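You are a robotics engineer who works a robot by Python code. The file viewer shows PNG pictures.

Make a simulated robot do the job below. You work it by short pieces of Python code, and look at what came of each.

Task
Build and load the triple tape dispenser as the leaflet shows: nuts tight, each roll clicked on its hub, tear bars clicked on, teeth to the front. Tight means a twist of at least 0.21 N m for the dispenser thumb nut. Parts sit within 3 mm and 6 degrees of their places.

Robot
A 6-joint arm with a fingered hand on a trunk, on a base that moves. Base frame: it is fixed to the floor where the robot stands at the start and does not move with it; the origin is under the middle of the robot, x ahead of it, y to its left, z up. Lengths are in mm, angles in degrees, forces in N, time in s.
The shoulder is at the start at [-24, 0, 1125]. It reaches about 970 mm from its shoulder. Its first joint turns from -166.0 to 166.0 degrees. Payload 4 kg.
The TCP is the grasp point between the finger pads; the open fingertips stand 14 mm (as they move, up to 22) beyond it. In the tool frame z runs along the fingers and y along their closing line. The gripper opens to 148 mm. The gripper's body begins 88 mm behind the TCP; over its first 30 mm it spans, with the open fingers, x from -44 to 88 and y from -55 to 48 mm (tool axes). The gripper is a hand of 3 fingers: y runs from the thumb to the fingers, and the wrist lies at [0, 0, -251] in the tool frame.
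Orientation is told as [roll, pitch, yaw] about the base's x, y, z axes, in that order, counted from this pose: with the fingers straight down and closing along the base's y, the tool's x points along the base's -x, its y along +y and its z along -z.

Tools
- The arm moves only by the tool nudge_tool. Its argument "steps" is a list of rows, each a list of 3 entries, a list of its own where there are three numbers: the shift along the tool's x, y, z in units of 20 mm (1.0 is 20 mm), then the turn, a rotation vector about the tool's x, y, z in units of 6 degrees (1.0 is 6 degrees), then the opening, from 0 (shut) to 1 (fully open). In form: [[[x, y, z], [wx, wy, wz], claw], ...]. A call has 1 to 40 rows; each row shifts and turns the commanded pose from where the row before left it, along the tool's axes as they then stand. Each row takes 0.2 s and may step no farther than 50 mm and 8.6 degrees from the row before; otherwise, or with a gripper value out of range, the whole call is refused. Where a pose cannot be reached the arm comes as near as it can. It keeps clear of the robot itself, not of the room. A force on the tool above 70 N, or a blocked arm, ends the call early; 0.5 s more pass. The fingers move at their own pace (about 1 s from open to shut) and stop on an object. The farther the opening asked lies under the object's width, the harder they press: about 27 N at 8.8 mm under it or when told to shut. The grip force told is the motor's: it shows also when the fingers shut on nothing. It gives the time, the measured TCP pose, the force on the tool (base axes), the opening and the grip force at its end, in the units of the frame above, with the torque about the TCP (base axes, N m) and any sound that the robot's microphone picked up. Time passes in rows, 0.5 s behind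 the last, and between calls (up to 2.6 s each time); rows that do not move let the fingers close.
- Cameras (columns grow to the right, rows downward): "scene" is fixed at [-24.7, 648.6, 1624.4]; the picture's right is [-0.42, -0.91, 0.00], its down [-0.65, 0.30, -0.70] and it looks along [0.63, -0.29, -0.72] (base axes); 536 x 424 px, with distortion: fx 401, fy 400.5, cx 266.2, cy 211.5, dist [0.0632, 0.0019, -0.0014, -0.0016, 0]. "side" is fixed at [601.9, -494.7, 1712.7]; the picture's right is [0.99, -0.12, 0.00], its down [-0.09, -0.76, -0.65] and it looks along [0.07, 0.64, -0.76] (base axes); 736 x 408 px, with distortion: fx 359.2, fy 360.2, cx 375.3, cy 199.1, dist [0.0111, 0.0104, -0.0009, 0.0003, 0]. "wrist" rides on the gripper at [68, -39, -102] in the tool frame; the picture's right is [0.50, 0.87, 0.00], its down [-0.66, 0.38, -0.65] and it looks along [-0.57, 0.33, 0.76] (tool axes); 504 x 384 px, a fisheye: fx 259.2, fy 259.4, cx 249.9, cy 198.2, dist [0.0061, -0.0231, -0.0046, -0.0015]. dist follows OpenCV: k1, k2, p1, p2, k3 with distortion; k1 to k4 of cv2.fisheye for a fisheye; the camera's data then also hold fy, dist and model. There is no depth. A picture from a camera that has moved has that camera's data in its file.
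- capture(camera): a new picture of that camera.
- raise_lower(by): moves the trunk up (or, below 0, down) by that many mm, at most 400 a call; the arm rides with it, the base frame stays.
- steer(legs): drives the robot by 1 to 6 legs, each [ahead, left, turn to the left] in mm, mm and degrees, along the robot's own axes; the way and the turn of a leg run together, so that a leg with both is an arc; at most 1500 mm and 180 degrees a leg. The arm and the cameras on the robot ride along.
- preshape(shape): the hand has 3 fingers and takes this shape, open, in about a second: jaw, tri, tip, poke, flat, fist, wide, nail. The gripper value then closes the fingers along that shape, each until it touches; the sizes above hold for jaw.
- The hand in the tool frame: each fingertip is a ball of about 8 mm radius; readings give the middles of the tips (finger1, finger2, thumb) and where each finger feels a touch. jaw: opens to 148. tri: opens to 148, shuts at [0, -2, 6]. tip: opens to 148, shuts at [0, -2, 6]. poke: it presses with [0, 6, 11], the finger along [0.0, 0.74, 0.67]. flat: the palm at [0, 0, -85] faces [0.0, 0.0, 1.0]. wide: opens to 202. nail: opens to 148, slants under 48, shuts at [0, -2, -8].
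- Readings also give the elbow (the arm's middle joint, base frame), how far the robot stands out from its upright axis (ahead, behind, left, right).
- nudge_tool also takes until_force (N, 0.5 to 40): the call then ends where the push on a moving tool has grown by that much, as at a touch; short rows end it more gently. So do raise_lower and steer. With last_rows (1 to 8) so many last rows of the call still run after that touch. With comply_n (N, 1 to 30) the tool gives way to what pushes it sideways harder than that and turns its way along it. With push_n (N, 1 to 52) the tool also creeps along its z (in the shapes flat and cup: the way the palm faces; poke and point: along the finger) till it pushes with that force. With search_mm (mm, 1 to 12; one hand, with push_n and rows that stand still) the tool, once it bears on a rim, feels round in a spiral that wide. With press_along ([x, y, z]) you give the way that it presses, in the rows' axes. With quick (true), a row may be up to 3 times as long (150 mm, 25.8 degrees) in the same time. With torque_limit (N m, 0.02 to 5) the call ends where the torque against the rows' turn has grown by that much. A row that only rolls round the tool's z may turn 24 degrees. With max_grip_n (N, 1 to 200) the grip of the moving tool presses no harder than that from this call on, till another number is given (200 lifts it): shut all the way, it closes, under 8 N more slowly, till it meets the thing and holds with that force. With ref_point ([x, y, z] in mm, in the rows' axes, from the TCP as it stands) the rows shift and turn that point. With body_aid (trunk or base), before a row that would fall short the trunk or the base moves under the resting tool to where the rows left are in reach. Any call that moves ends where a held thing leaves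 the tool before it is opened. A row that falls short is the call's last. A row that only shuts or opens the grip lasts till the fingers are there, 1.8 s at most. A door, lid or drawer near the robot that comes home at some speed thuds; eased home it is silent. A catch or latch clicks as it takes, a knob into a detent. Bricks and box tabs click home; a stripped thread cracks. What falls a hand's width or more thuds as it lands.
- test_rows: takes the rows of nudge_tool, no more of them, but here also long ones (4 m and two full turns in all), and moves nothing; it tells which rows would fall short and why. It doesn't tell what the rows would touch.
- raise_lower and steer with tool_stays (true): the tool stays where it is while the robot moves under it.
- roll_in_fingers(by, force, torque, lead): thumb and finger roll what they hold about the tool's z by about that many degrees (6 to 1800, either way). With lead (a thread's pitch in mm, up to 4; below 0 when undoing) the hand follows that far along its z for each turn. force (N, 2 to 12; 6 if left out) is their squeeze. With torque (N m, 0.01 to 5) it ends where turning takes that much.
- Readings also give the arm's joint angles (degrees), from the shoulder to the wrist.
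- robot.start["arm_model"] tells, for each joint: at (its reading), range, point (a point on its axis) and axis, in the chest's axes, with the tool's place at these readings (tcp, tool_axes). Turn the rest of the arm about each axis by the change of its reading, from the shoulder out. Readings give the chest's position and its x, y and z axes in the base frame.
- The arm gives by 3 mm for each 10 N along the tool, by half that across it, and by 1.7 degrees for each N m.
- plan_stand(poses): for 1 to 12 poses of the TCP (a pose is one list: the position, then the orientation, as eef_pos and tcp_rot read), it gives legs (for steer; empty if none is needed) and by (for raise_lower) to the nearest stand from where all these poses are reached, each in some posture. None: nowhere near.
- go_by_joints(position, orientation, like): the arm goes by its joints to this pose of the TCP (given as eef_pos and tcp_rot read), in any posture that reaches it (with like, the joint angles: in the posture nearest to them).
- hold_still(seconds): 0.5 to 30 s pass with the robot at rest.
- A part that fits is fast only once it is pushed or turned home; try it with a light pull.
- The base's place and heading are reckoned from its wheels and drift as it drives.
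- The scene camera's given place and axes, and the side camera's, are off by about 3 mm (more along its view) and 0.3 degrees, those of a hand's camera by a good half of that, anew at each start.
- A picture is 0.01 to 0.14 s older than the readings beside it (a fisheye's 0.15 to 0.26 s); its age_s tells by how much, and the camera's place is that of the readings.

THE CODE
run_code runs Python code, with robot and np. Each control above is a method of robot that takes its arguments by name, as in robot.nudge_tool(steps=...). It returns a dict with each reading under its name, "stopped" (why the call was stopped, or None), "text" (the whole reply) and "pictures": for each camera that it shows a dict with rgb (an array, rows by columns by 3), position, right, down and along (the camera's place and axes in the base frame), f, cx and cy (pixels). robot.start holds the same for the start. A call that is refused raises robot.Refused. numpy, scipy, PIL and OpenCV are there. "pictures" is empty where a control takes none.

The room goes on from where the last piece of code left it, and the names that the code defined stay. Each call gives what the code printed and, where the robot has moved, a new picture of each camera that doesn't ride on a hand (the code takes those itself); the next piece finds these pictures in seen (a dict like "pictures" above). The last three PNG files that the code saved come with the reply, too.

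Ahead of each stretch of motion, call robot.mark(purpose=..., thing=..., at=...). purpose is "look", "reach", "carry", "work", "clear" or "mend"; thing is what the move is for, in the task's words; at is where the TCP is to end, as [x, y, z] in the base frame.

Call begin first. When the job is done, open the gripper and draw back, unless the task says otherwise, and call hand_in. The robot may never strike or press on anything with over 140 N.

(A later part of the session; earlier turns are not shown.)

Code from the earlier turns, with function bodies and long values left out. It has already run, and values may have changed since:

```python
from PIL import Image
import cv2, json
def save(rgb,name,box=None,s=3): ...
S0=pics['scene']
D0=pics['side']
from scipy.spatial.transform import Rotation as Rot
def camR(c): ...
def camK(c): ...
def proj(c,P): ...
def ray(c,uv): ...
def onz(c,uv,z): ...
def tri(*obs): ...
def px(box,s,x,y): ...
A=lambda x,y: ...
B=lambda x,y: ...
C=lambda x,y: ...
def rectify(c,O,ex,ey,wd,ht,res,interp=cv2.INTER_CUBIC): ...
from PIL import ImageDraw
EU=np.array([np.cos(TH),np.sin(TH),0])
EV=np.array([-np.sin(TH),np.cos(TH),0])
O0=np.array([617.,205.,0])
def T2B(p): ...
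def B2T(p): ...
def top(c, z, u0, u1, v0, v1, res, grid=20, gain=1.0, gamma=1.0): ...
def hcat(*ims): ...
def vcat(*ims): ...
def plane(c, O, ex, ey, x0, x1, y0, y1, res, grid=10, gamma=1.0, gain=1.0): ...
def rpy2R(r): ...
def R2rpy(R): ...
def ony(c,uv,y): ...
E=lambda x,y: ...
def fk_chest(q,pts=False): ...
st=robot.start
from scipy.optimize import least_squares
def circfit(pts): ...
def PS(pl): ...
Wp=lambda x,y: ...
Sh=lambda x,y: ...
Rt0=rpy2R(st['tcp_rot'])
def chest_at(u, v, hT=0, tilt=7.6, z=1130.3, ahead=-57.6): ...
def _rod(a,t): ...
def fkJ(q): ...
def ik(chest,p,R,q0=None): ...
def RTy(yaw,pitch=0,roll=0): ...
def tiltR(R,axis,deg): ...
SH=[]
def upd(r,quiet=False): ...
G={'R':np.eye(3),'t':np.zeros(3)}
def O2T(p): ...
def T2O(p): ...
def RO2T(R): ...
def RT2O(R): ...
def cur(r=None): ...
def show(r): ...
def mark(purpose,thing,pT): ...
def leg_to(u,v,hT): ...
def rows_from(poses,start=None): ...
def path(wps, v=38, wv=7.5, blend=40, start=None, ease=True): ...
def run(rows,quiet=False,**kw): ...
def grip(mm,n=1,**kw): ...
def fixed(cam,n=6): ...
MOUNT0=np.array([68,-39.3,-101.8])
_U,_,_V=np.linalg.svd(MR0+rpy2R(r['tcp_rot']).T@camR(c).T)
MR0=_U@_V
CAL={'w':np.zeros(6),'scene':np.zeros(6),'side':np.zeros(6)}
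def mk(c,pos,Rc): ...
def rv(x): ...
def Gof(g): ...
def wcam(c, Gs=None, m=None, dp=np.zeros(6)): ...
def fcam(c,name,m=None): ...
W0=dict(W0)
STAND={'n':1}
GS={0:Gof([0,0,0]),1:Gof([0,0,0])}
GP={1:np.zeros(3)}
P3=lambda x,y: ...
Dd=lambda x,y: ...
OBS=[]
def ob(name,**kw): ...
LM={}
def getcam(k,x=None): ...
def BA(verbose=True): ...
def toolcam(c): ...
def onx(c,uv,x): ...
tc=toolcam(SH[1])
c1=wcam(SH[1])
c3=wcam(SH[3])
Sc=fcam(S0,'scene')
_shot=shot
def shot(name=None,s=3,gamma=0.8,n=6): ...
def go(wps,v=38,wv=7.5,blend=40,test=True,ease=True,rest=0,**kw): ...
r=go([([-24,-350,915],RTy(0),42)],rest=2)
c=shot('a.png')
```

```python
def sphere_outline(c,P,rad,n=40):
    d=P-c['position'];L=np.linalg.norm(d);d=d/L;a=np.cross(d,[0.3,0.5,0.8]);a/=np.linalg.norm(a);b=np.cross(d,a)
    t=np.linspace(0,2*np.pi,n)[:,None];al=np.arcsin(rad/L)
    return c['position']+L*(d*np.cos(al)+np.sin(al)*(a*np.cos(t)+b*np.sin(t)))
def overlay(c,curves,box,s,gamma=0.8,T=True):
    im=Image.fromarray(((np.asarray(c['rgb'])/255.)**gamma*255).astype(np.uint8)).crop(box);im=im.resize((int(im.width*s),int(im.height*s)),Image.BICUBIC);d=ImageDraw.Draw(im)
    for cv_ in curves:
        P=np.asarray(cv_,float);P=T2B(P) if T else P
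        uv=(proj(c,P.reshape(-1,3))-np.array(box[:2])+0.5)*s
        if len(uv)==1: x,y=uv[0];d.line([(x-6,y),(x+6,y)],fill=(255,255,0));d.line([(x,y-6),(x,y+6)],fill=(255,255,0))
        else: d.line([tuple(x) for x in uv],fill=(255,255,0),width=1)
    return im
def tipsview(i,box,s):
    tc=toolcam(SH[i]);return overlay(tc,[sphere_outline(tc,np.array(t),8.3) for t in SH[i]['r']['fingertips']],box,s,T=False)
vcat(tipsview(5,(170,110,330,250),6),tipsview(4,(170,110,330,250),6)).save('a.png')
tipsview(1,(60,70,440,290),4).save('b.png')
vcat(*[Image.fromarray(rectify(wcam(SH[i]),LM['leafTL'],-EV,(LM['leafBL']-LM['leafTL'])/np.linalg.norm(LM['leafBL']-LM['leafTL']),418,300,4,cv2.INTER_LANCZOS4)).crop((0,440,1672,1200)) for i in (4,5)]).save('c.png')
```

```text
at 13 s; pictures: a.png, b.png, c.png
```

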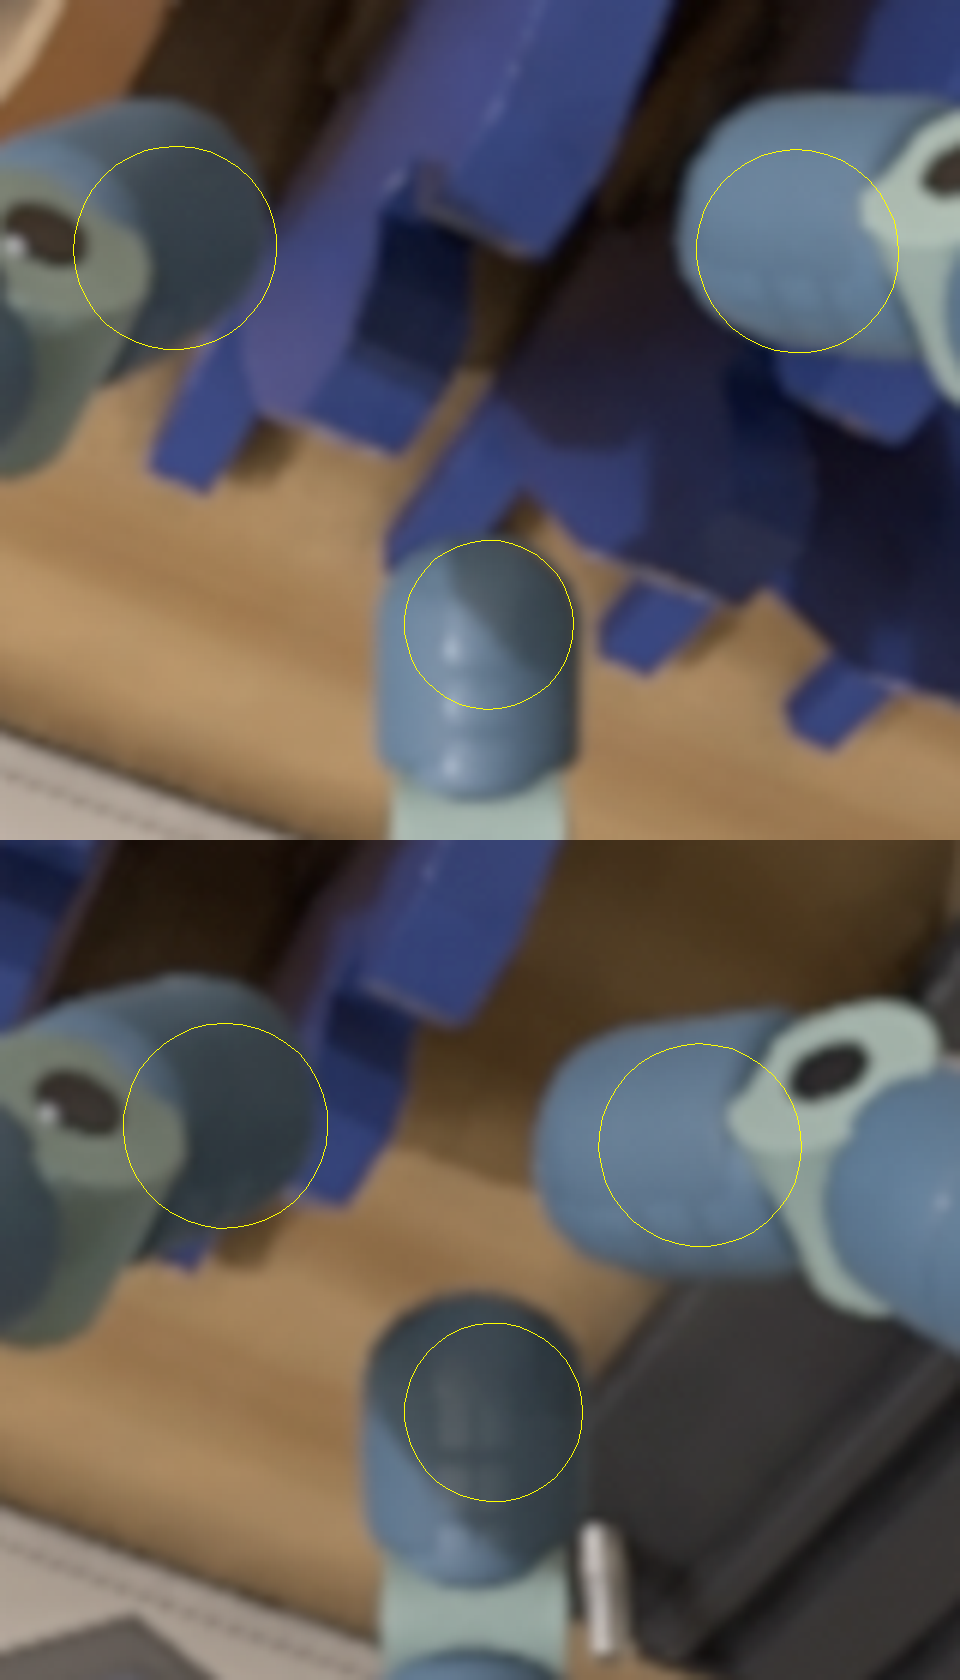

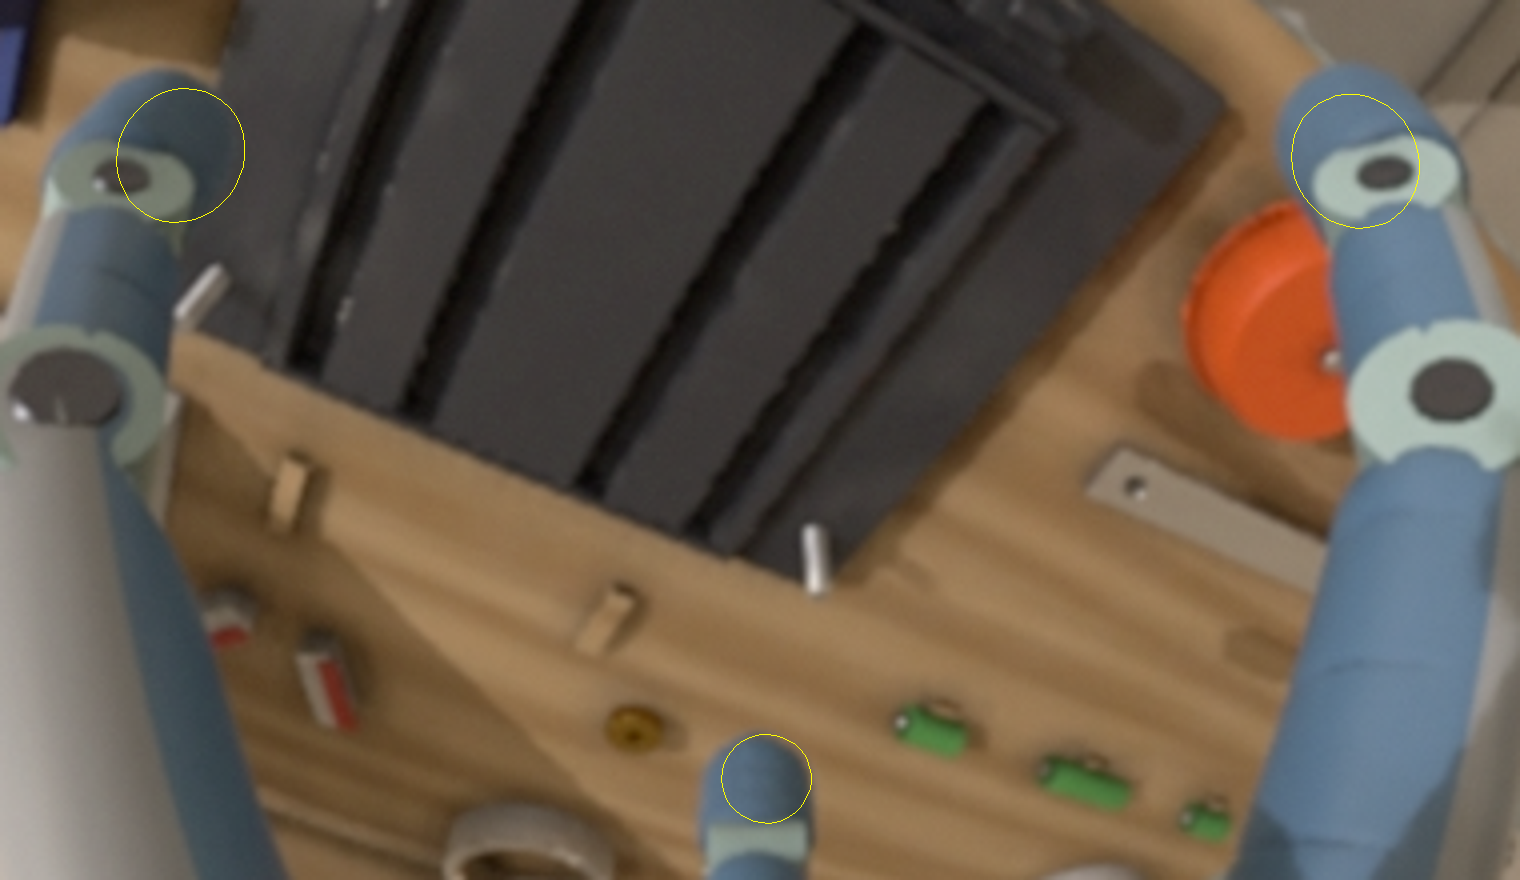

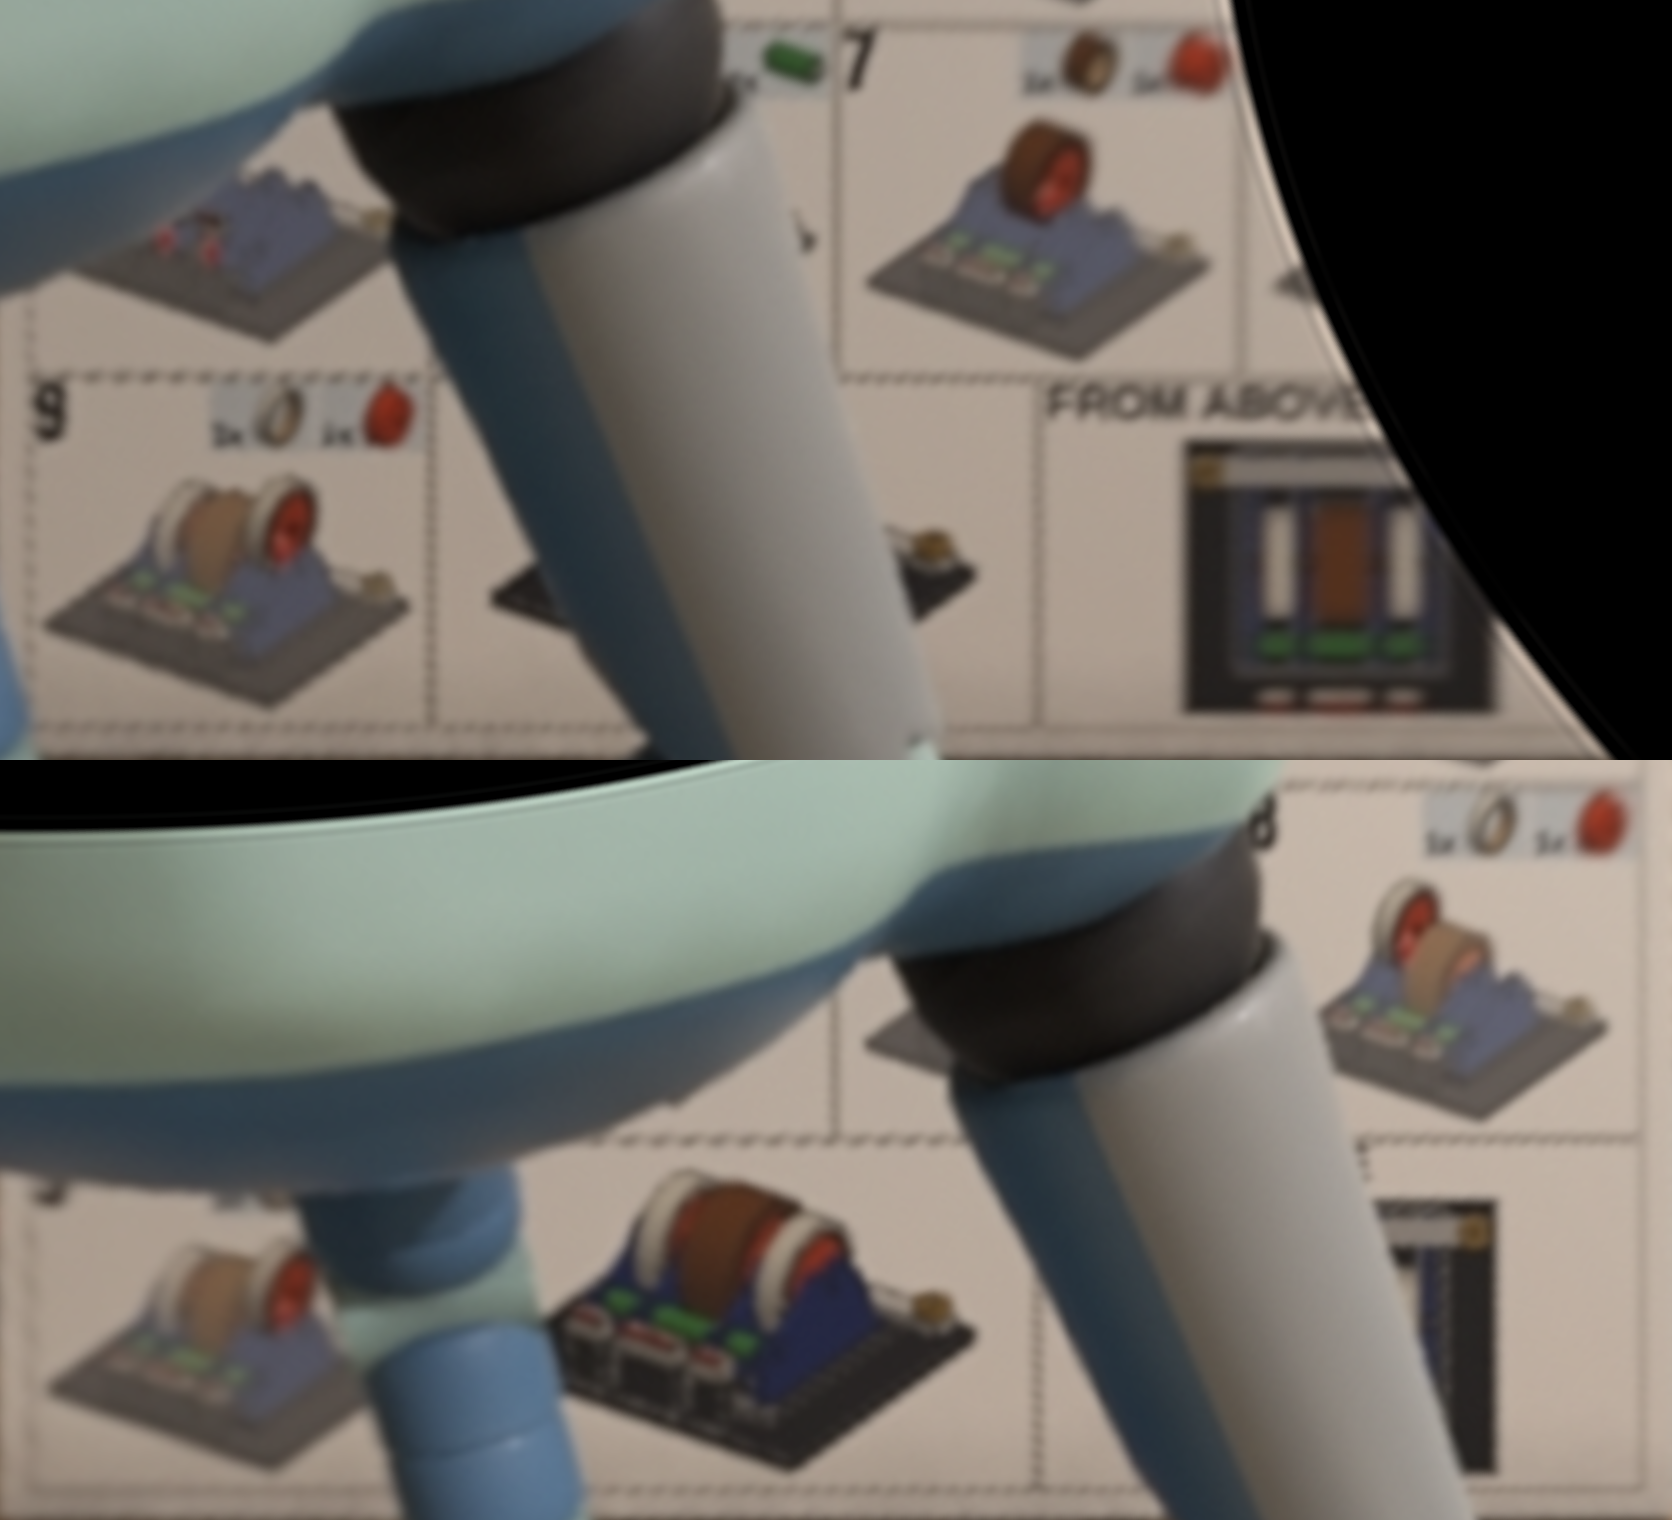

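```python
OBS[:]=[(n,'w4' if k=='w3' else k,uv) for n,k,uv in OBS]
ob('nose1p',w4=P3(915,101),w5=P3(1329,423))
ob('tail1p',w4=P3(604,546),w5=P3(924,704),w1=P3(186,305))
ob('tail4p',w4=P3(276,405),w5=P3(613,575),w1=P3(24,241))
ob('tail4m',w4=P3(254,395),w5=P3(586,564))
ob('baseFR',w5=P3(1364,461));ob('pinR',w5=P3(1496,783));ob('hole1',w5=P3(1388,817),w4=P3(1305,762));ob('leafBL',w5=P3(956,843))
ob('baseRR',w5=P3(993,803),scene=B(447,430),side=C(706,661),w0=P3(168,60))
ob('leafBR',w5=P3(133,536),scene=px((240,20),7,800,625),side=px((410,120),6,697,1207))
NS=np.array([0.5,np.sqrt(3)/2,0])
def symres(m):
    tc=mk(SH[1],MOUNT0+m[:3],rv(m[3:])@MR0);out=[]
    for P,u in [([-24.85,14.35,6.3],249.3),([-70.9,40.9,6.7],249.25),([-59,34.06,-44],249.2)]: out.append((proj(tc,np.array(P))[0]-u)/0.25)
    for a,b in [(P3(230,500),P3(1268,502)),(P3(270,342),P3(1218,339))]:
        Pa=onx(tc,a,9);Pb=Pa-2*(Pa@NS)*NS;out+=list((proj(tc,Pb)-b)/1.0)
    return np.array(out)
def BA(verbose=True):
    names=sorted({o[0] for o in OBS});keys=sorted({o[1] for o in OBS if o[1][0]=='w'});stands=sorted(GP)
    for n in names:
        if n not in LM: LM[n]=tri(*[(getcam(k),uv) for m,k,uv in OBS if m==n])[0]
    x0=np.r_[CAL['w'],CAL['scene'],CAL['side'],np.concatenate([GP[s] for s in stands]),np.zeros(6*len(keys)),np.concatenate([LM[n] for n in names])]
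    i1=18+3*len(stands);i2=i1+6*len(keys)
    by={}
    for j,(n,k,uv) in enumerate(OBS): by.setdefault(k,[]).append(j)
    def f(x,det=False):
        Gs={0:GS[0]}
        for i,s in enumerate(stands): Gs[s]=Gof(x[18+3*i:21+3*i])
        cams={'scene':fcam(S0,'scene',x[6:12]),'side':fcam(D0,'side',x[12:18]),'W':wcam(W0,Gs[0],x[:6])}
        for i,k in enumerate(keys):
            c=SH[int(k[1:])];cams[k]=wcam(c,Gs[c['stand']],x[:6],x[i1+6*i:i1+6*i+6])
        L=x[i2:].reshape(-1,3);e=np.zeros((len(OBS),2))
        for k,js in by.items(): e[js]=proj(cams[k],L[[names.index(OBS[j][0]) for j in js]])-np.array([OBS[j][2] for j in js])
        if det: return e
        return np.r_[e.ravel()/0.45,symres(x[:6]),x[:3]/1.5,x[3:6]/0.17,x[6:9]/3,x[9:12]/0.3,x[12:15]/3,x[15:18]/0.3,x[18:i1]/np.tile([30,30,3],len(stands)),x[i1:i2]/np.tile([.6,.6,.6,.06,.06,.06],len(keys))]
    s=least_squares(f,x0,loss='soft_l1',f_scale=2);x=s.x
    CAL['w'],CAL['scene'],CAL['side']=x[:6],x[6:12],x[12:18]
    for i,sn in enumerate(stands): GP[sn]=x[18+3*i:21+3*i];GS[sn]=Gof(GP[sn])
    G.update(GS[STAND['n']])
    for i,n in enumerate(names): LM[n]=x[i2+3*i:i2+3*i+3]
    e=f(x,True);print('rms',np.sqrt((e**2).mean()).round(2),CAL,GP,symres(x[:6]))
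    if verbose:
        print({k:x[i1+6*i:i1+6*i+6].round(1).tolist() for i,k in enumerate(keys)})
        for n in names: print(n,B2T(LM[n]).round(1),{OBS[j][1]:e[j].round(1).tolist() for j in range(len(OBS)) if OBS[j][0]==n and np.abs(e[j]).max()>0.7})
BA();print(cur()[0])
def profile_v(c,z,u0,u1,v0,v1,res=5):
    im=rectify(c,T2B([u1,v1,z]),-EV,-EU,v1-v0,u1-u0,res).astype(float).mean(2).mean(0);return v1-(np.arange(len(im))+.5)/res,im
def edges(v,p,thr):
    g=np.gradient(cv2.GaussianBlur(p.reshape(1,-1),(0,0),2).ravel());o=[]
    for i in range(1,len(g)-1):
        if abs(g[i])>thr and abs(g[i])>=abs(g[i-1]) and abs(g[i])>abs(g[i+1]): o.append((round(float(v[i]),1),'+' if g[i]>0 else '-'))
    return o
for nm,cc in [('w1',wcam(SH[1])),('W',wcam(W0)),('S',fcam(S0,'scene'))]:
    for u0,u1 in [(-65,-25),(55,95)]: print(nm,u0,edges(*profile_v(cc,828,u0,u1,-100,100),0.5))
```

```text
rms 0.32 {'w': array([ 0.29,  0.17, -0.92, -0.21, -0.21,  0.05]), 'scene': array([ 0.06,  1.33, -2.92,  0.17,  0.14,  0.13]), 'side': array([ 0.29, -0.63, -0.96, -0.17,  0.06, -0.13])} {1: array([-6.4 , -1.73, -0.45])} [-0.77 -0.09  0.28 -0.54 -1.2   2.88  0.45]
{'w0': [-0.6, -0.5, -0.5, -0.0, 0.0, 0.0], 'w1': [0.4, 2.2, 1.3, 0.1, -0.0, -0.0], 'w4': [0.3, -0.7, -1.3, -0.1, -0.0, 0.0], 'w5': [-0.1, -0.0, 0.3, 0.0, 0.0, -0.1]}
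baseFL [-111.7  134.7  818.9] {}
baseFR [-113.  -133.1  816.3] {'scene': [-0.2, 0.7], 'side': [0.1, 0.8]}
baseRR [ 119.7 -133.8  816.4] {'w5': [-0.3, 0.8], 'side': [-0.2, 0.8]}
hole1 [ 18.6 211.9 815.2] {'w4': [0.7, -1.2]}
hole2 [ -0.  441.6 814.2] {}
leafBL [ 159.5 -121.8  812.9] {}
leafBR [ 157.5 -541.4  815. ] {}
leafTL [ 307.9 -122.2 1073.5] {}
nose1p [-107.6 -213.2  859.4] {}
nut1 [246.4 110.9 815.7] {}
nut2 [383.7 401.6 815.2] {}
pinL [-74.1 441.7 856.8] {}
pinM [-73.8 321.6 882.1] {}
pinR [-74.  200.7 858.1] {}
studLt [ 93.3 114.  850.2] {}
studRt [  91.5 -114.9  851.2] {'side': [-0.1, 0.8], 'W': [0.1, 0.7]}
tail1 [  71.9 -219.   818.5] {}
tail1p [  74.8 -214.5  817.1] {}
tail3 [  73.1 -309.7  817.3] {}
tail4 [  72.1 -353.5  818.3] {}
tail4m [  72.7 -358.9  818.4] {}
tail4p [  73.8 -348.9  817.2] {}
[ -24.57 -351.59  914.9 ]
w1 -65 [(95.1, '-'), (92.5, '-'), (87.5, '+'), (77.9, '-'), (75.9, '-'), (65.7, '+'), (35.1, '-'), (23.5, '+'), (-29.1, '-'), (-32.3, '-'), (-36.5, '-'), (-42.9, '+'), (-71.1, '-'), (-77.9, '-'), (-85.1, '+'), (-91.9, '-'), (-96.3, '+')]
w1 55 [(94.9, '-'), (92.5, '-'), (88.1, '+'), (76.3, '-'), (65.7, '+'), (34.7, '-'), (23.5, '+'), (-29.5, '-'), (-43.3, '+'), (-71.9, '-'), (-79.5, '-'), (-85.3, '+'), (-92.7, '-'), (-96.5, '+')]
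W -65 [(91.9, '+'), (79.3, '-'), (69.5, '+'), (38.5, '-'), (27.1, '+'), (-26.9, '-'), (-39.1, '+'), (-40.5, '+'), (-68.7, '-'), (-81.1, '+')]
W 55 [(91.7, '+'), (80.7, '-'), (69.1, '+'), (37.7, '-'), (27.3, '+'), (-27.1, '-'), (-37.7, '+'), (-39.3, '+'), (-41.3, '+'), (-70.1, '-'), (-82.3, '+')]
S -65 [(97.3, '-'), (90.1, '+'), (83.5, '-'), (67.9, '+'), (46.3, '+'), (41.1, '-'), (25.7, '+'), (-19.7, '+'), (-25.1, '-'), (-40.5, '+'), (-67.3, '-'), (-82.5, '+'), (-88.1, '-')]
S 55 [(97.3, '-'), (89.7, '+'), (83.3, '-'), (67.5, '+'), (40.5, '-'), (25.5, '+'), (-19.7, '+'), (-25.5, '-'), (-40.9, '+'), (-61.9, '+'), (-67.7, '-'), (-83.1, '+'), (-89.5, '-')]
at 13 s; pictures: none, as the robot has not moved
```

```python
r=go([([-23.5,-349.8,873],RTy(-0.3),None)],v=25)
r=grip(6)
print(r['text'])
c=shot('a.png')
```

```text
t 14.1 T pos [ -23.5 -349.1  874.3] rpy [0.1 0.4 0.1] F(T) [0.5 0.3 0. ] M(T) [0.   0.02 0.03] w 41.5 grip 0.0 stop: None
   tips [[25.1, 14.6, 5.7], [-24.7, 14.4, 6.3], [0.2, -29.5, 5.4]] q [54.1, 53.0, 0.0, 68.1, 7.2, 54.9, -150.5] {"joints allow a turn about the tool's z of": [320.0, -20.0], 'stops so far': 1}
t 15.4 T pos [ -23.4 -349.3  873.9] rpy [0.1 0.3 0.1] F(T) [ 0.4 -0.9  0.7] M(T) [ 0.03 -0.01  0.01] w 17.7 grip 26.4 stop: None
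   tips [[5.7, 7.4, 2.6], [-5.7, 6.4, 1.9], [-0.1, -15.1, 4.6]] q [54.1, 53.0, 0.0, 68.1, 7.2, 54.9, -150.5] {'mean force': [0.11, 0.24, 0.3], 'touch': [[4.8, 4.2, 4.2], [-3.7, 3.7, 3.9], [0.6, -10.0, 4.6]], "joints allow a turn about the tool's z of": [320.0, -20.0], 'stops so far': 1}
time: 15.4
eef_pos: [778.6, -107.0, 873.9]
tcp_rot: [0.1, 0.3, 30.2]
wrist_force: [0.8, -0.6, 0.7]
mean force: [0.11, 0.24, 0.3]
torque: [0.03, 0.01, 0.01]
gripper_width: 17.7
finger_force: 26.4
shape: jaw
fingertips: [[5.7, 7.4, 2.6], [-5.7, 6.4, 1.9], [-0.1, -15.1, 4.6]]
touch: [[4.8, 4.2, 4.2], [-3.7, 3.7, 3.9], [0.6, -10.0, 4.6]]
joint angles: [54.1, 53.0, 0.0, 68.1, 7.2, 54.9, -150.5]
elbow: [516.4, 44.9, 1295.4]
joints allow a turn about the tool's z of: [320.0, -20.0]
trunk travel left (down, up): [-275.0, 42.0]
robot x, y, heading: [222.8, 187.6, 27.9]
stands out: [409.0, 278.0, 334.0, 579.0]
chest position: [179.3, 161.8, 1129.6]
chest axes: [[0.8776, 0.4607, -0.1323], [-0.4648, 0.8854, 0.0001], [0.1172, 0.0614, 0.9912]]
stops so far: 1
shot 6 6 cam [ 739.9 -175.3  976.8]
at 15 s; pictures: scene, side, a.png
```

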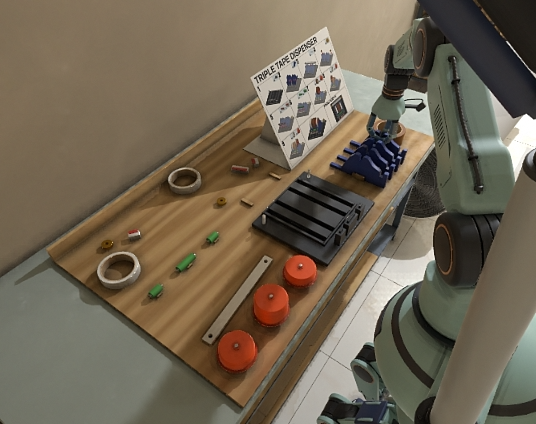

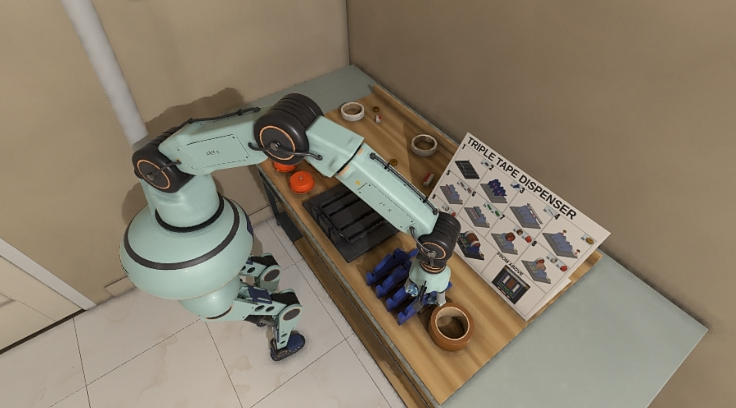

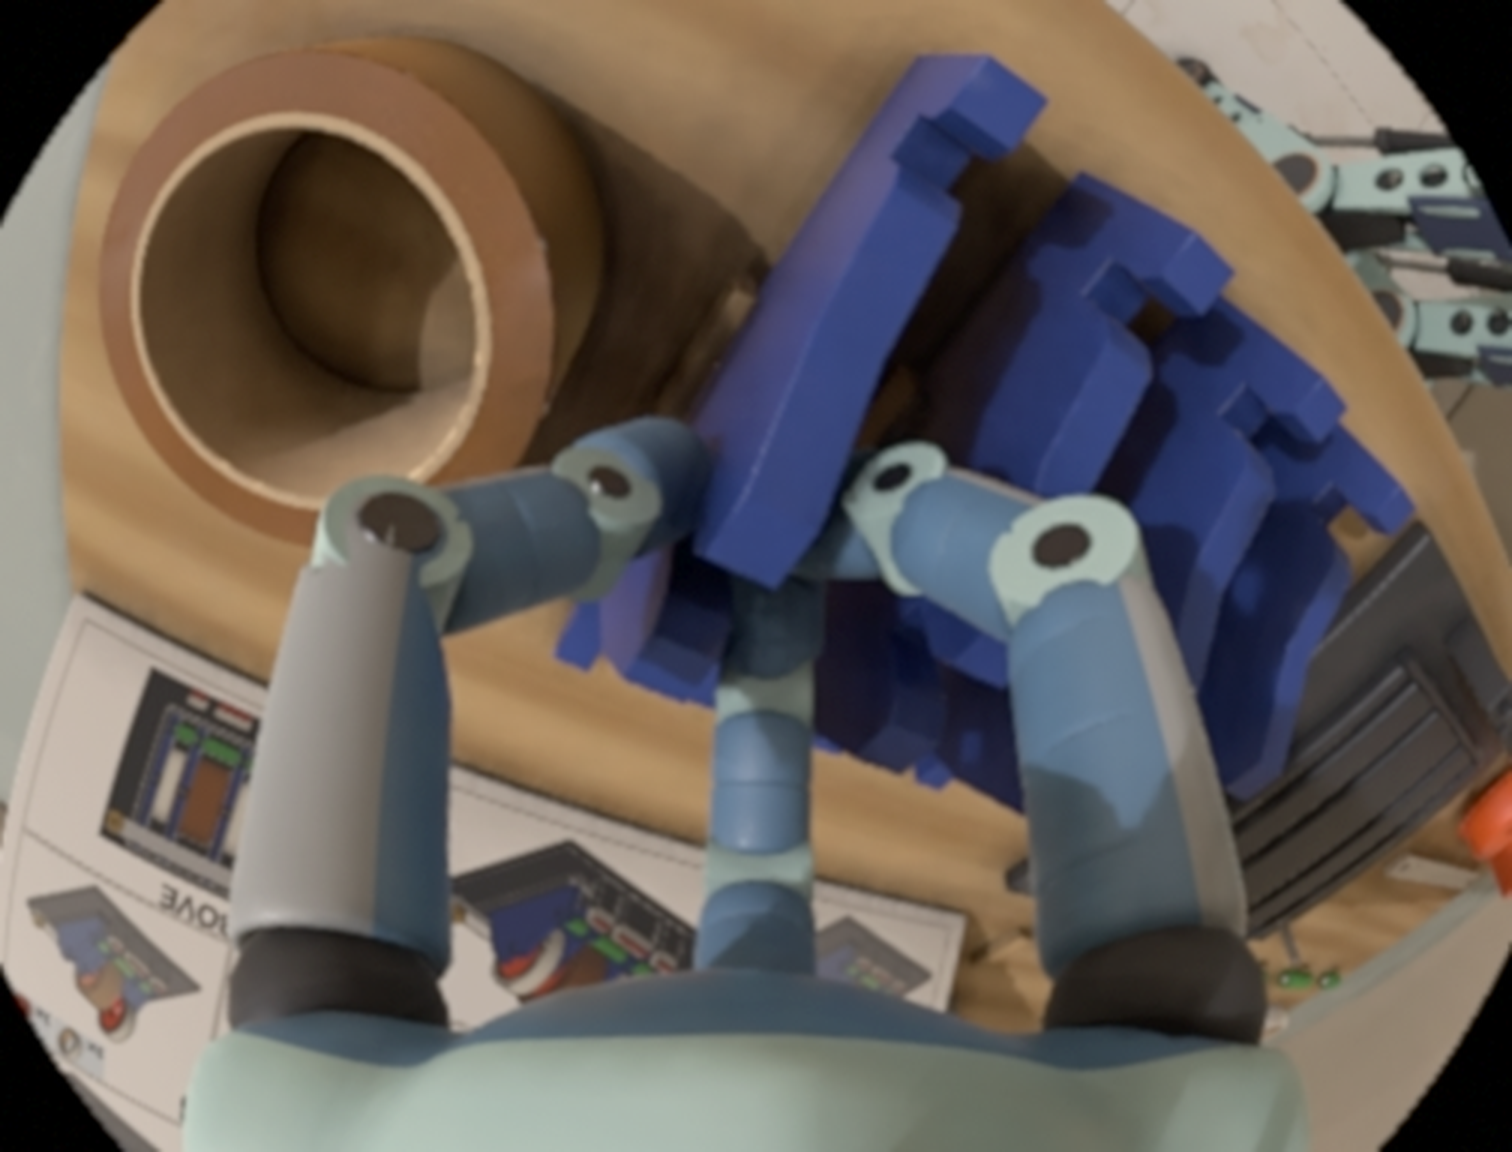

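```python
mark('carry','side plate 1',[12.5,79,883])
r=go([([-23.4,-349.3,985],RTy(-0.3)),([12.5,-170,975],None),([12.5,79,960],None),([12.5,79,901],None)],v=34,blend=28,rest=2)
c=shot('a.png',gamma=0.6)
save(fixed('scene')['rgb'],'b.png',(240,130,400,280),7)
```

```text
t 19.8 T pos [ 13.4  77.4 899.9] rpy [-0.1  0.2 -0.5] F(T) [-0.4 -0.3 -1.2] M(T) [ 0.01 -0.03  0.02] w 16.3 grip 26.8 stop: None
   tips [[5.5, 5.2, 2.6], [-4.9, 5.3, 3.3], [0.4, -16.5, 5.9]] q [12.6, 20.5, 0.0, 124.1, 3.2, 28.2, -107.3] {'mean force': [0.21, -0.08, -1.28], 'touch': [[3.2, 1.6, 3.6], [-3.9, 1.2, 3.8], [0.6, -11.4, 4.7]], "joints allow a turn about the tool's z of": [280.0, -60.0], 'stops so far': 1}
shot 7 6 cam [ 556.2  213.3 1002.5]
at 20 s; pictures: scene, side, a.png, b.png
```

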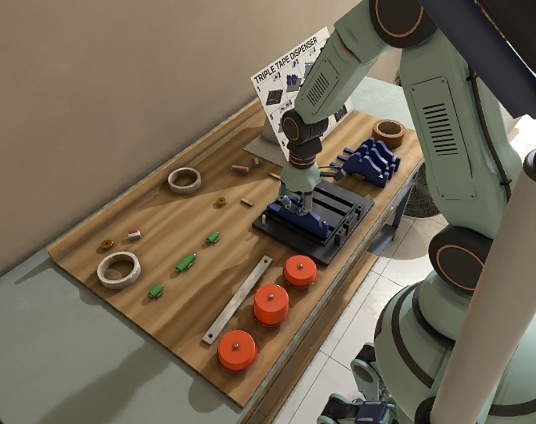

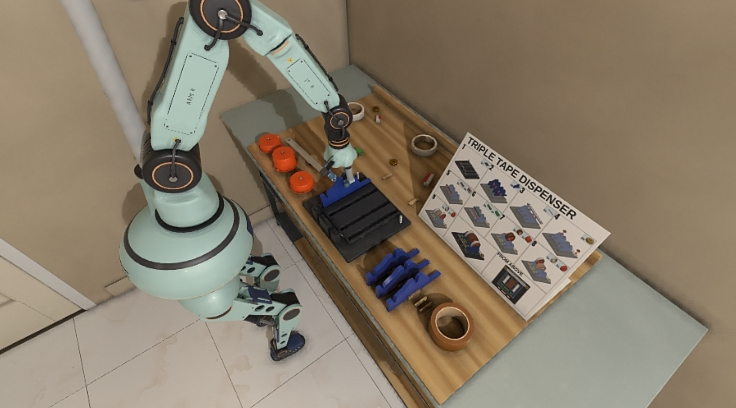

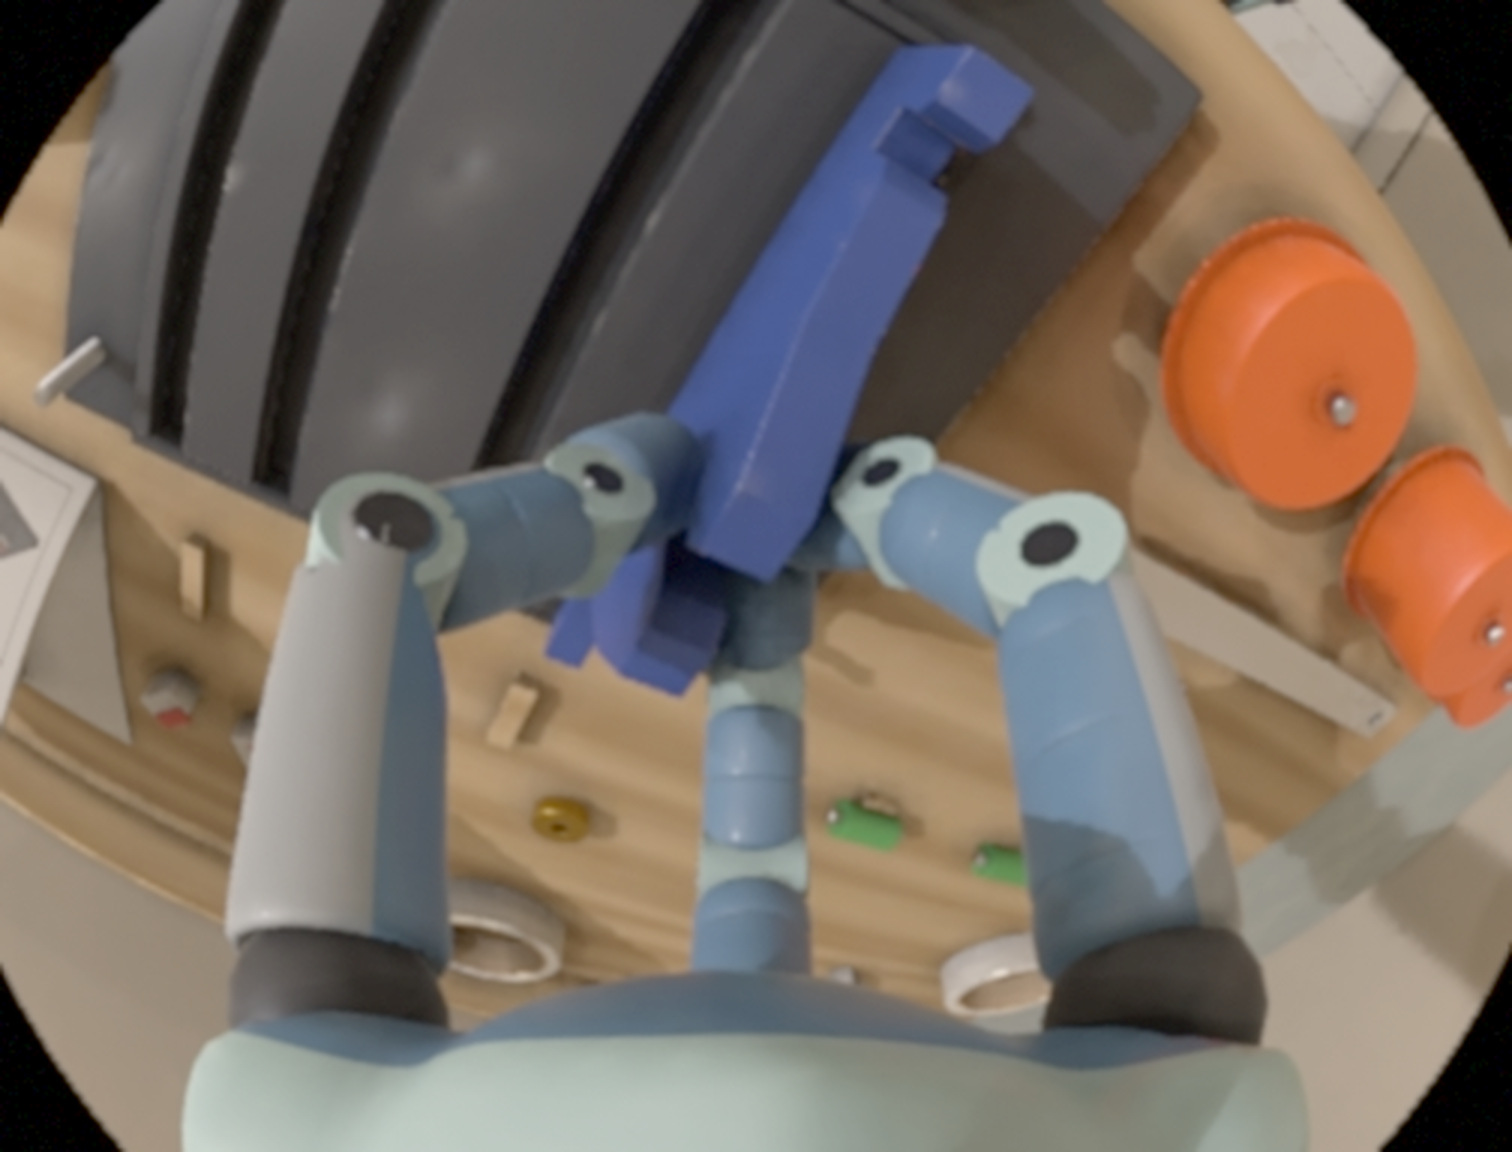

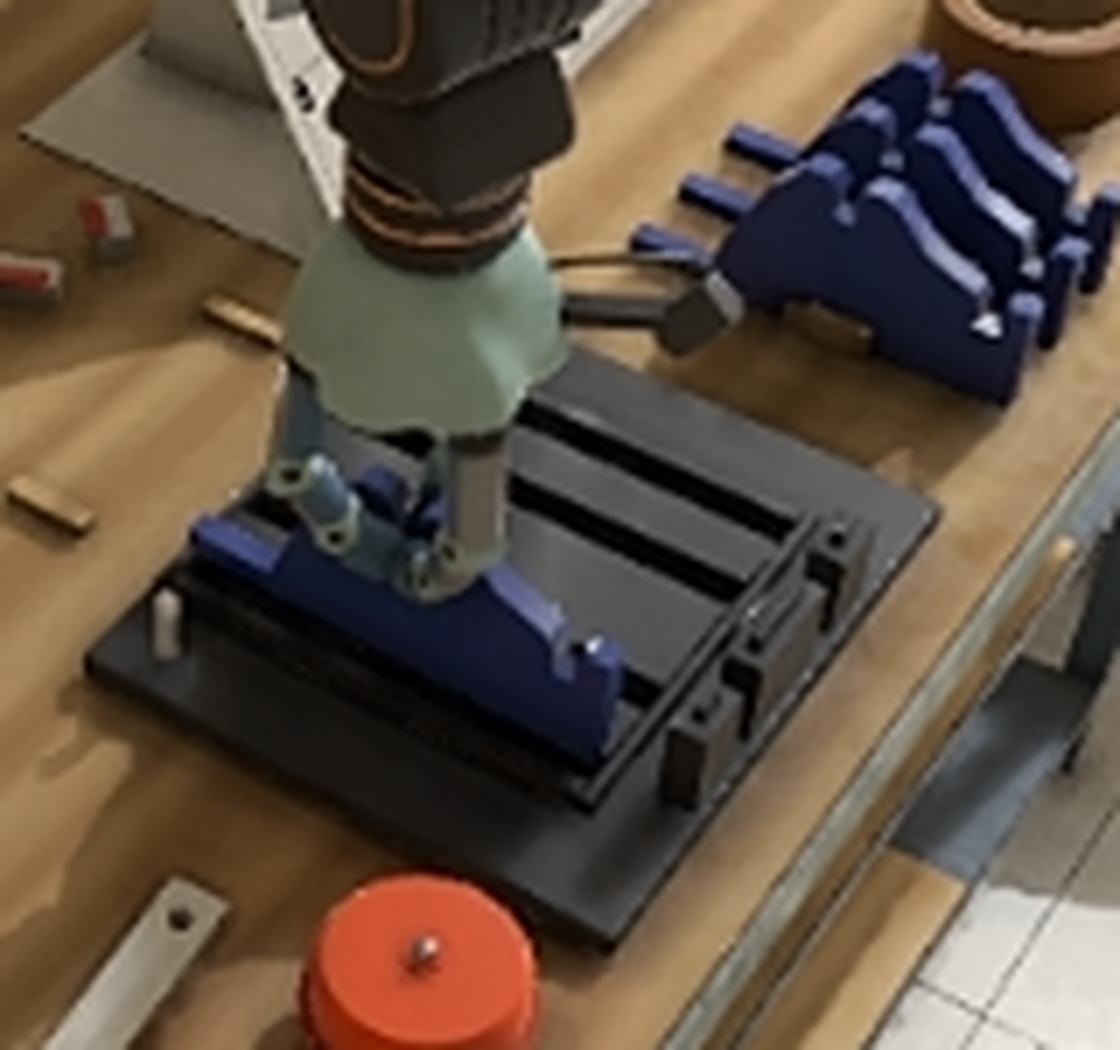

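```python
ob('baseFL',w7=P3(1201,96));ob('studRt',w7=P3(44,398));ob('pinR',w7=P3(1343,408));ob('pinM',w7=P3(1495,633));ob('hole2',w7=P3(1375,717));ob('nut1',w7=P3(560,826));ob('leafBL',w7=P3(96,481))
BA()
def onzT(c,uv,z): return B2T(onz(c,uv,z))
c5=wcam(SH[5]);c6=wcam(SH[6])
pts5=[(979,97),(936,62),(890,57),(777,459),(718,430),(711,557),(665,541),(613,575),(586,564)]
pts6=[(1046,100),(990,56),(921,56),(776,588),(695,552),None,None,(584,670),(556,657)]
for a,b,z in zip(pts5,pts6,[860,860,810,890,890,890,890,818,818]):
    print(onzT(c5,P3(*a),z), B2T(tri((c5,P3(*a)),(c6,P3(*b)))[0]) if b else '')
c7=wcam(SH[7])
top(c7,828,-90,125,-110,110,6,10,gamma=0.5).save('a.png')
for u0,u1 in [(-35,-10),(0,20),(75,100)]: print(u0,edges(*profile_v(c7,828,u0,u1,-100,60),0.4))
```

```text
rms 0.33 {'w': array([ 0.26,  0.25, -0.9 , -0.21, -0.22,  0.07]), 'scene': array([ 0.27,  0.88, -3.07,  0.18,  0.12,  0.13]), 'side': array([ 0.26, -0.86, -0.79, -0.17,  0.05, -0.14])} {1: array([-6.4 , -2.14, -0.43])} [-0.79 -0.    0.31 -0.65 -1.29  2.8   0.34]
{'w0': [-0.5, -0.6, -0.4, -0.0, 0.0, 0.0], 'w1': [0.5, 2.5, 1.5, 0.1, -0.0, -0.0], 'w4': [0.4, -0.6, -1.0, -0.0, -0.0, 0.0], 'w5': [-0.1, -0.0, 0.3, 0.0, 0.0, -0.1], 'w7': [-0.3, -0.0, -0.3, -0.0, 0.0, -0.0]}
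baseFL [-111.7  134.2  819.3] {}
baseFR [-112.9 -133.3  816.3] {'scene': [-0.2, 0.8], 'side': [0.1, 0.8], 'w5': [0.4, 0.7]}
baseRR [ 119.7 -134.2  816.5] {'w5': [-0.3, 0.8], 'side': [-0.2, 0.9]}
hole1 [ 18.6 211.5 815.5] {'w4': [0.7, -1.3]}
hole2 [  0.4 441.2 814.7] {}
leafBL [ 159.  -122.6  812.9] {'W': [-0.9, -0.4]}
leafBR [ 157.6 -541.8  815. ] {}
leafTL [ 307.9 -122.4 1073.8] {}
nose1p [-107.5 -213.4  859.3] {}
nut1 [246.2 110.4 816.7] {}
nut2 [383.7 401.1 815.5] {}
pinL [-74.  441.2 857. ] {}
pinM [-73.9 321.2 882. ] {}
pinR [-74.  200.4 858.3] {}
studLt [ 93.4 113.8 850.5] {}
studRt [  92.6 -114.7  851. ] {'w1': [0.4, 1.3], 'W': [0.4, 1.0]}
tail1 [  72.1 -219.2  818.6] {}
tail1p [  75.  -214.8  817.1] {}
tail3 [  73.2 -309.9  817.4] {}
tail4 [  72.2 -353.8  818.5] {}
tail4m [  72.7 -359.3  818.5] {}
tail4p [  74.  -349.3  817.3] {}
[-107.53 -347.67  860.  ] [-107.41 -349.86  866.49]
[-108.55 -358.71  860.  ] [-108.27 -359.83  864.58]
[-107.67 -358.86  810.  ] [-105.97 -361.94  831.36]
[ -28.89 -348.34  890.  ] [ -28.4  -347.9   888.93]
[ -28.92 -361.16  890.  ] [ -27.7  -360.83  887.71]
[  -1.53 -348.12  890.  ] 
[  -0.58 -358.4   890.  ] 
[  73.19 -349.24  818.  ] [  55.9  -353.56  838.75]
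[  73.29 -359.17  818.  ] [  58.7  -361.54  835.44]
-35 [(41.7, '+'), (39.5, '-'), (36.5, '-'), (31.9, '-'), (27.9, '+'), (25.3, '+'), (-26.3, '-'), (-41.1, '+'), (-67.9, '-'), (-83.1, '+'), (-89.1, '-')]
0 [(41.3, '+'), (39.3, '-'), (36.1, '-'), (31.3, '-'), (25.1, '+'), (-26.5, '-'), (-41.3, '+'), (-68.5, '-'), (-83.3, '+'), (-89.5, '-')]
75 [(29.7, '+'), (21.3, '-'), (19.1, '-'), (-0.7, '+'), (-3.1, '+'), (-12.3, '-'), (-27.3, '-'), (-37.1, '+'), (-41.7, '+'), (-69.3, '-'), (-83.9, '+'), (-90.9, '-')]
at 20 s; pictures: a.png
```

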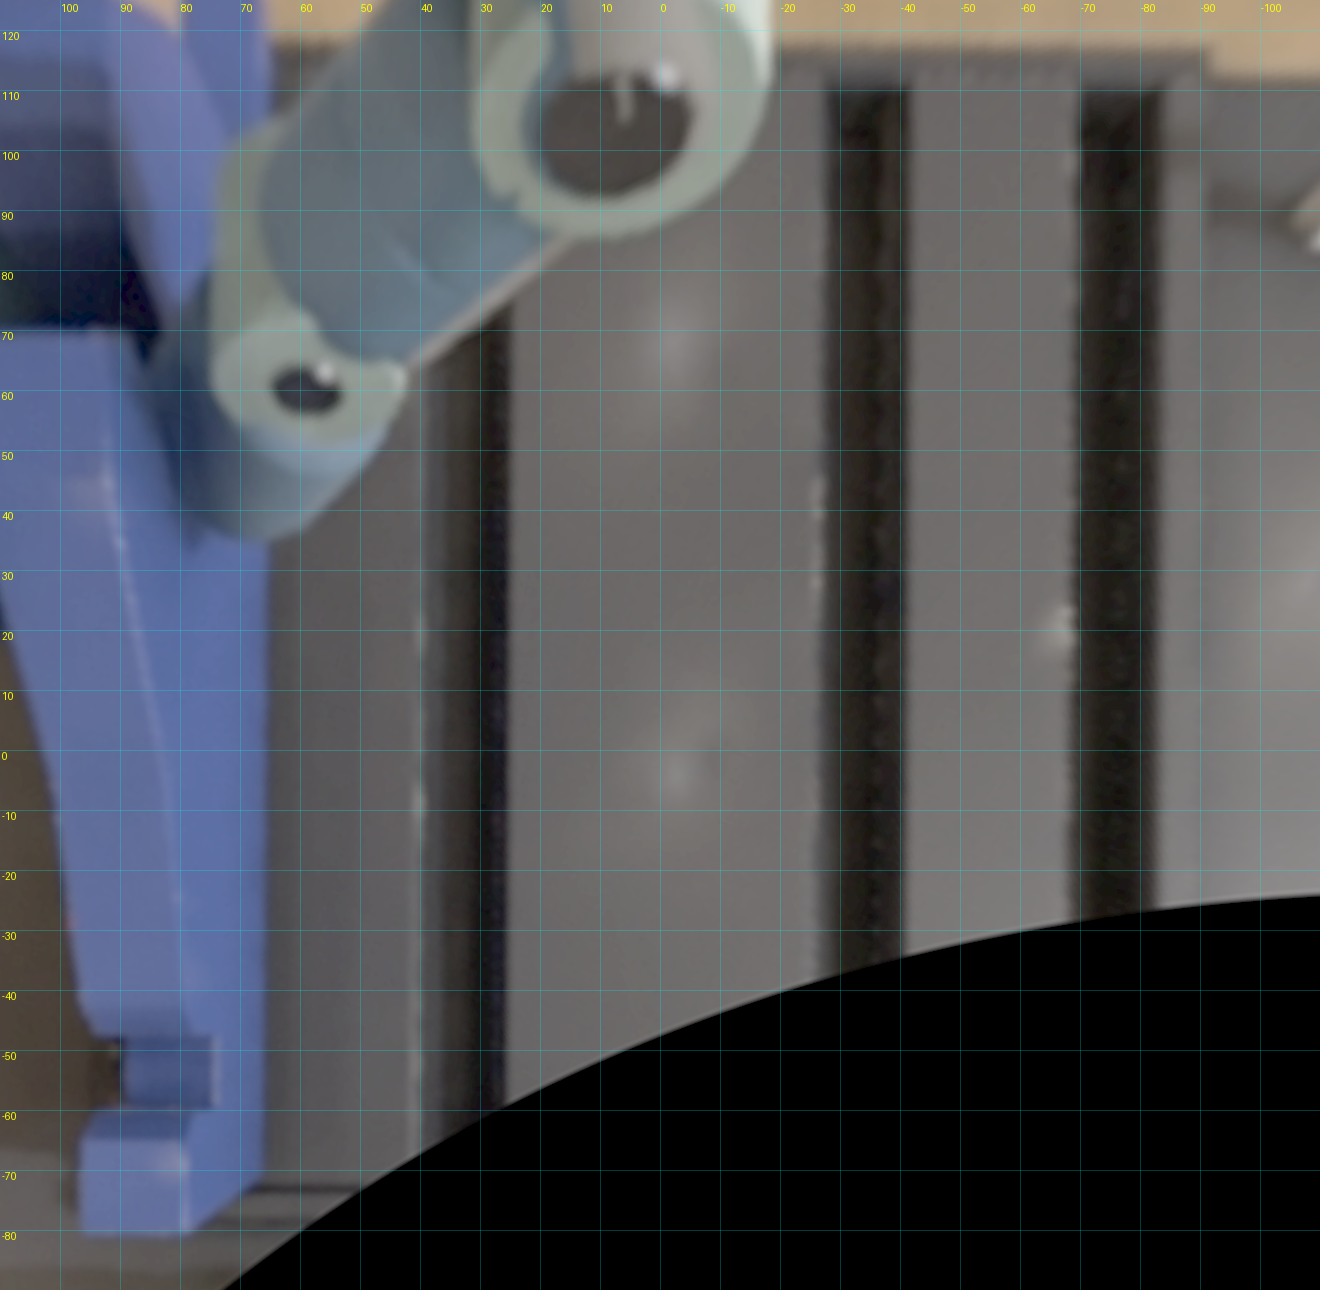

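```python
def lower(wps,f=6,v=5,**kw):
    out,rw=path(wps,v=v,blend=2,ease=False)
    return run(rw,until_force=f,**kw)
p,R=cur()
r=lower([(p+[0,3.4,-3],R),(p+[0,3.4,-21],R)],f=6,v=4)
c=shot('a.png',gamma=0.6)
save(fixed('scene')['rgb'],'b.png',(240,160,380,280),8)
```

```text
t 21.4 T pos [ 12.1  80.9 889.2] rpy [-0.2  0.2 -0.5] F(T) [-1.1 -0.5  0.4] M(T) [-0.05  0.05  0.04] w 16.3 grip 26.8 stop: stopped in row 5: the force on the tool changed by as much as was asked; the commanded pose now lies on the row's line, as far along as the tool got
   tips [[4.8, 6.4, 2.6], [-4.9, 6.7, 1.6], [-0.5, -14.7, 4.5]] q [12.0, 21.8, 0.0, 124.6, 3.0, 26.4, -106.6] {'touch': [None, None, [-0.1, -11.5, 5.0]], "joints allow a turn about the tool's z of": [280.0, -60.0], 'stops so far': 1, 'stopped in row 5': "the force on the tool changed by as much as was asked; the commanded pose now lies on the row's line, as far along as the tool got"}
shot 8 6 cam [554.  217.2 992.1]
at 21 s; pictures: scene, side, a.png, b.png
```

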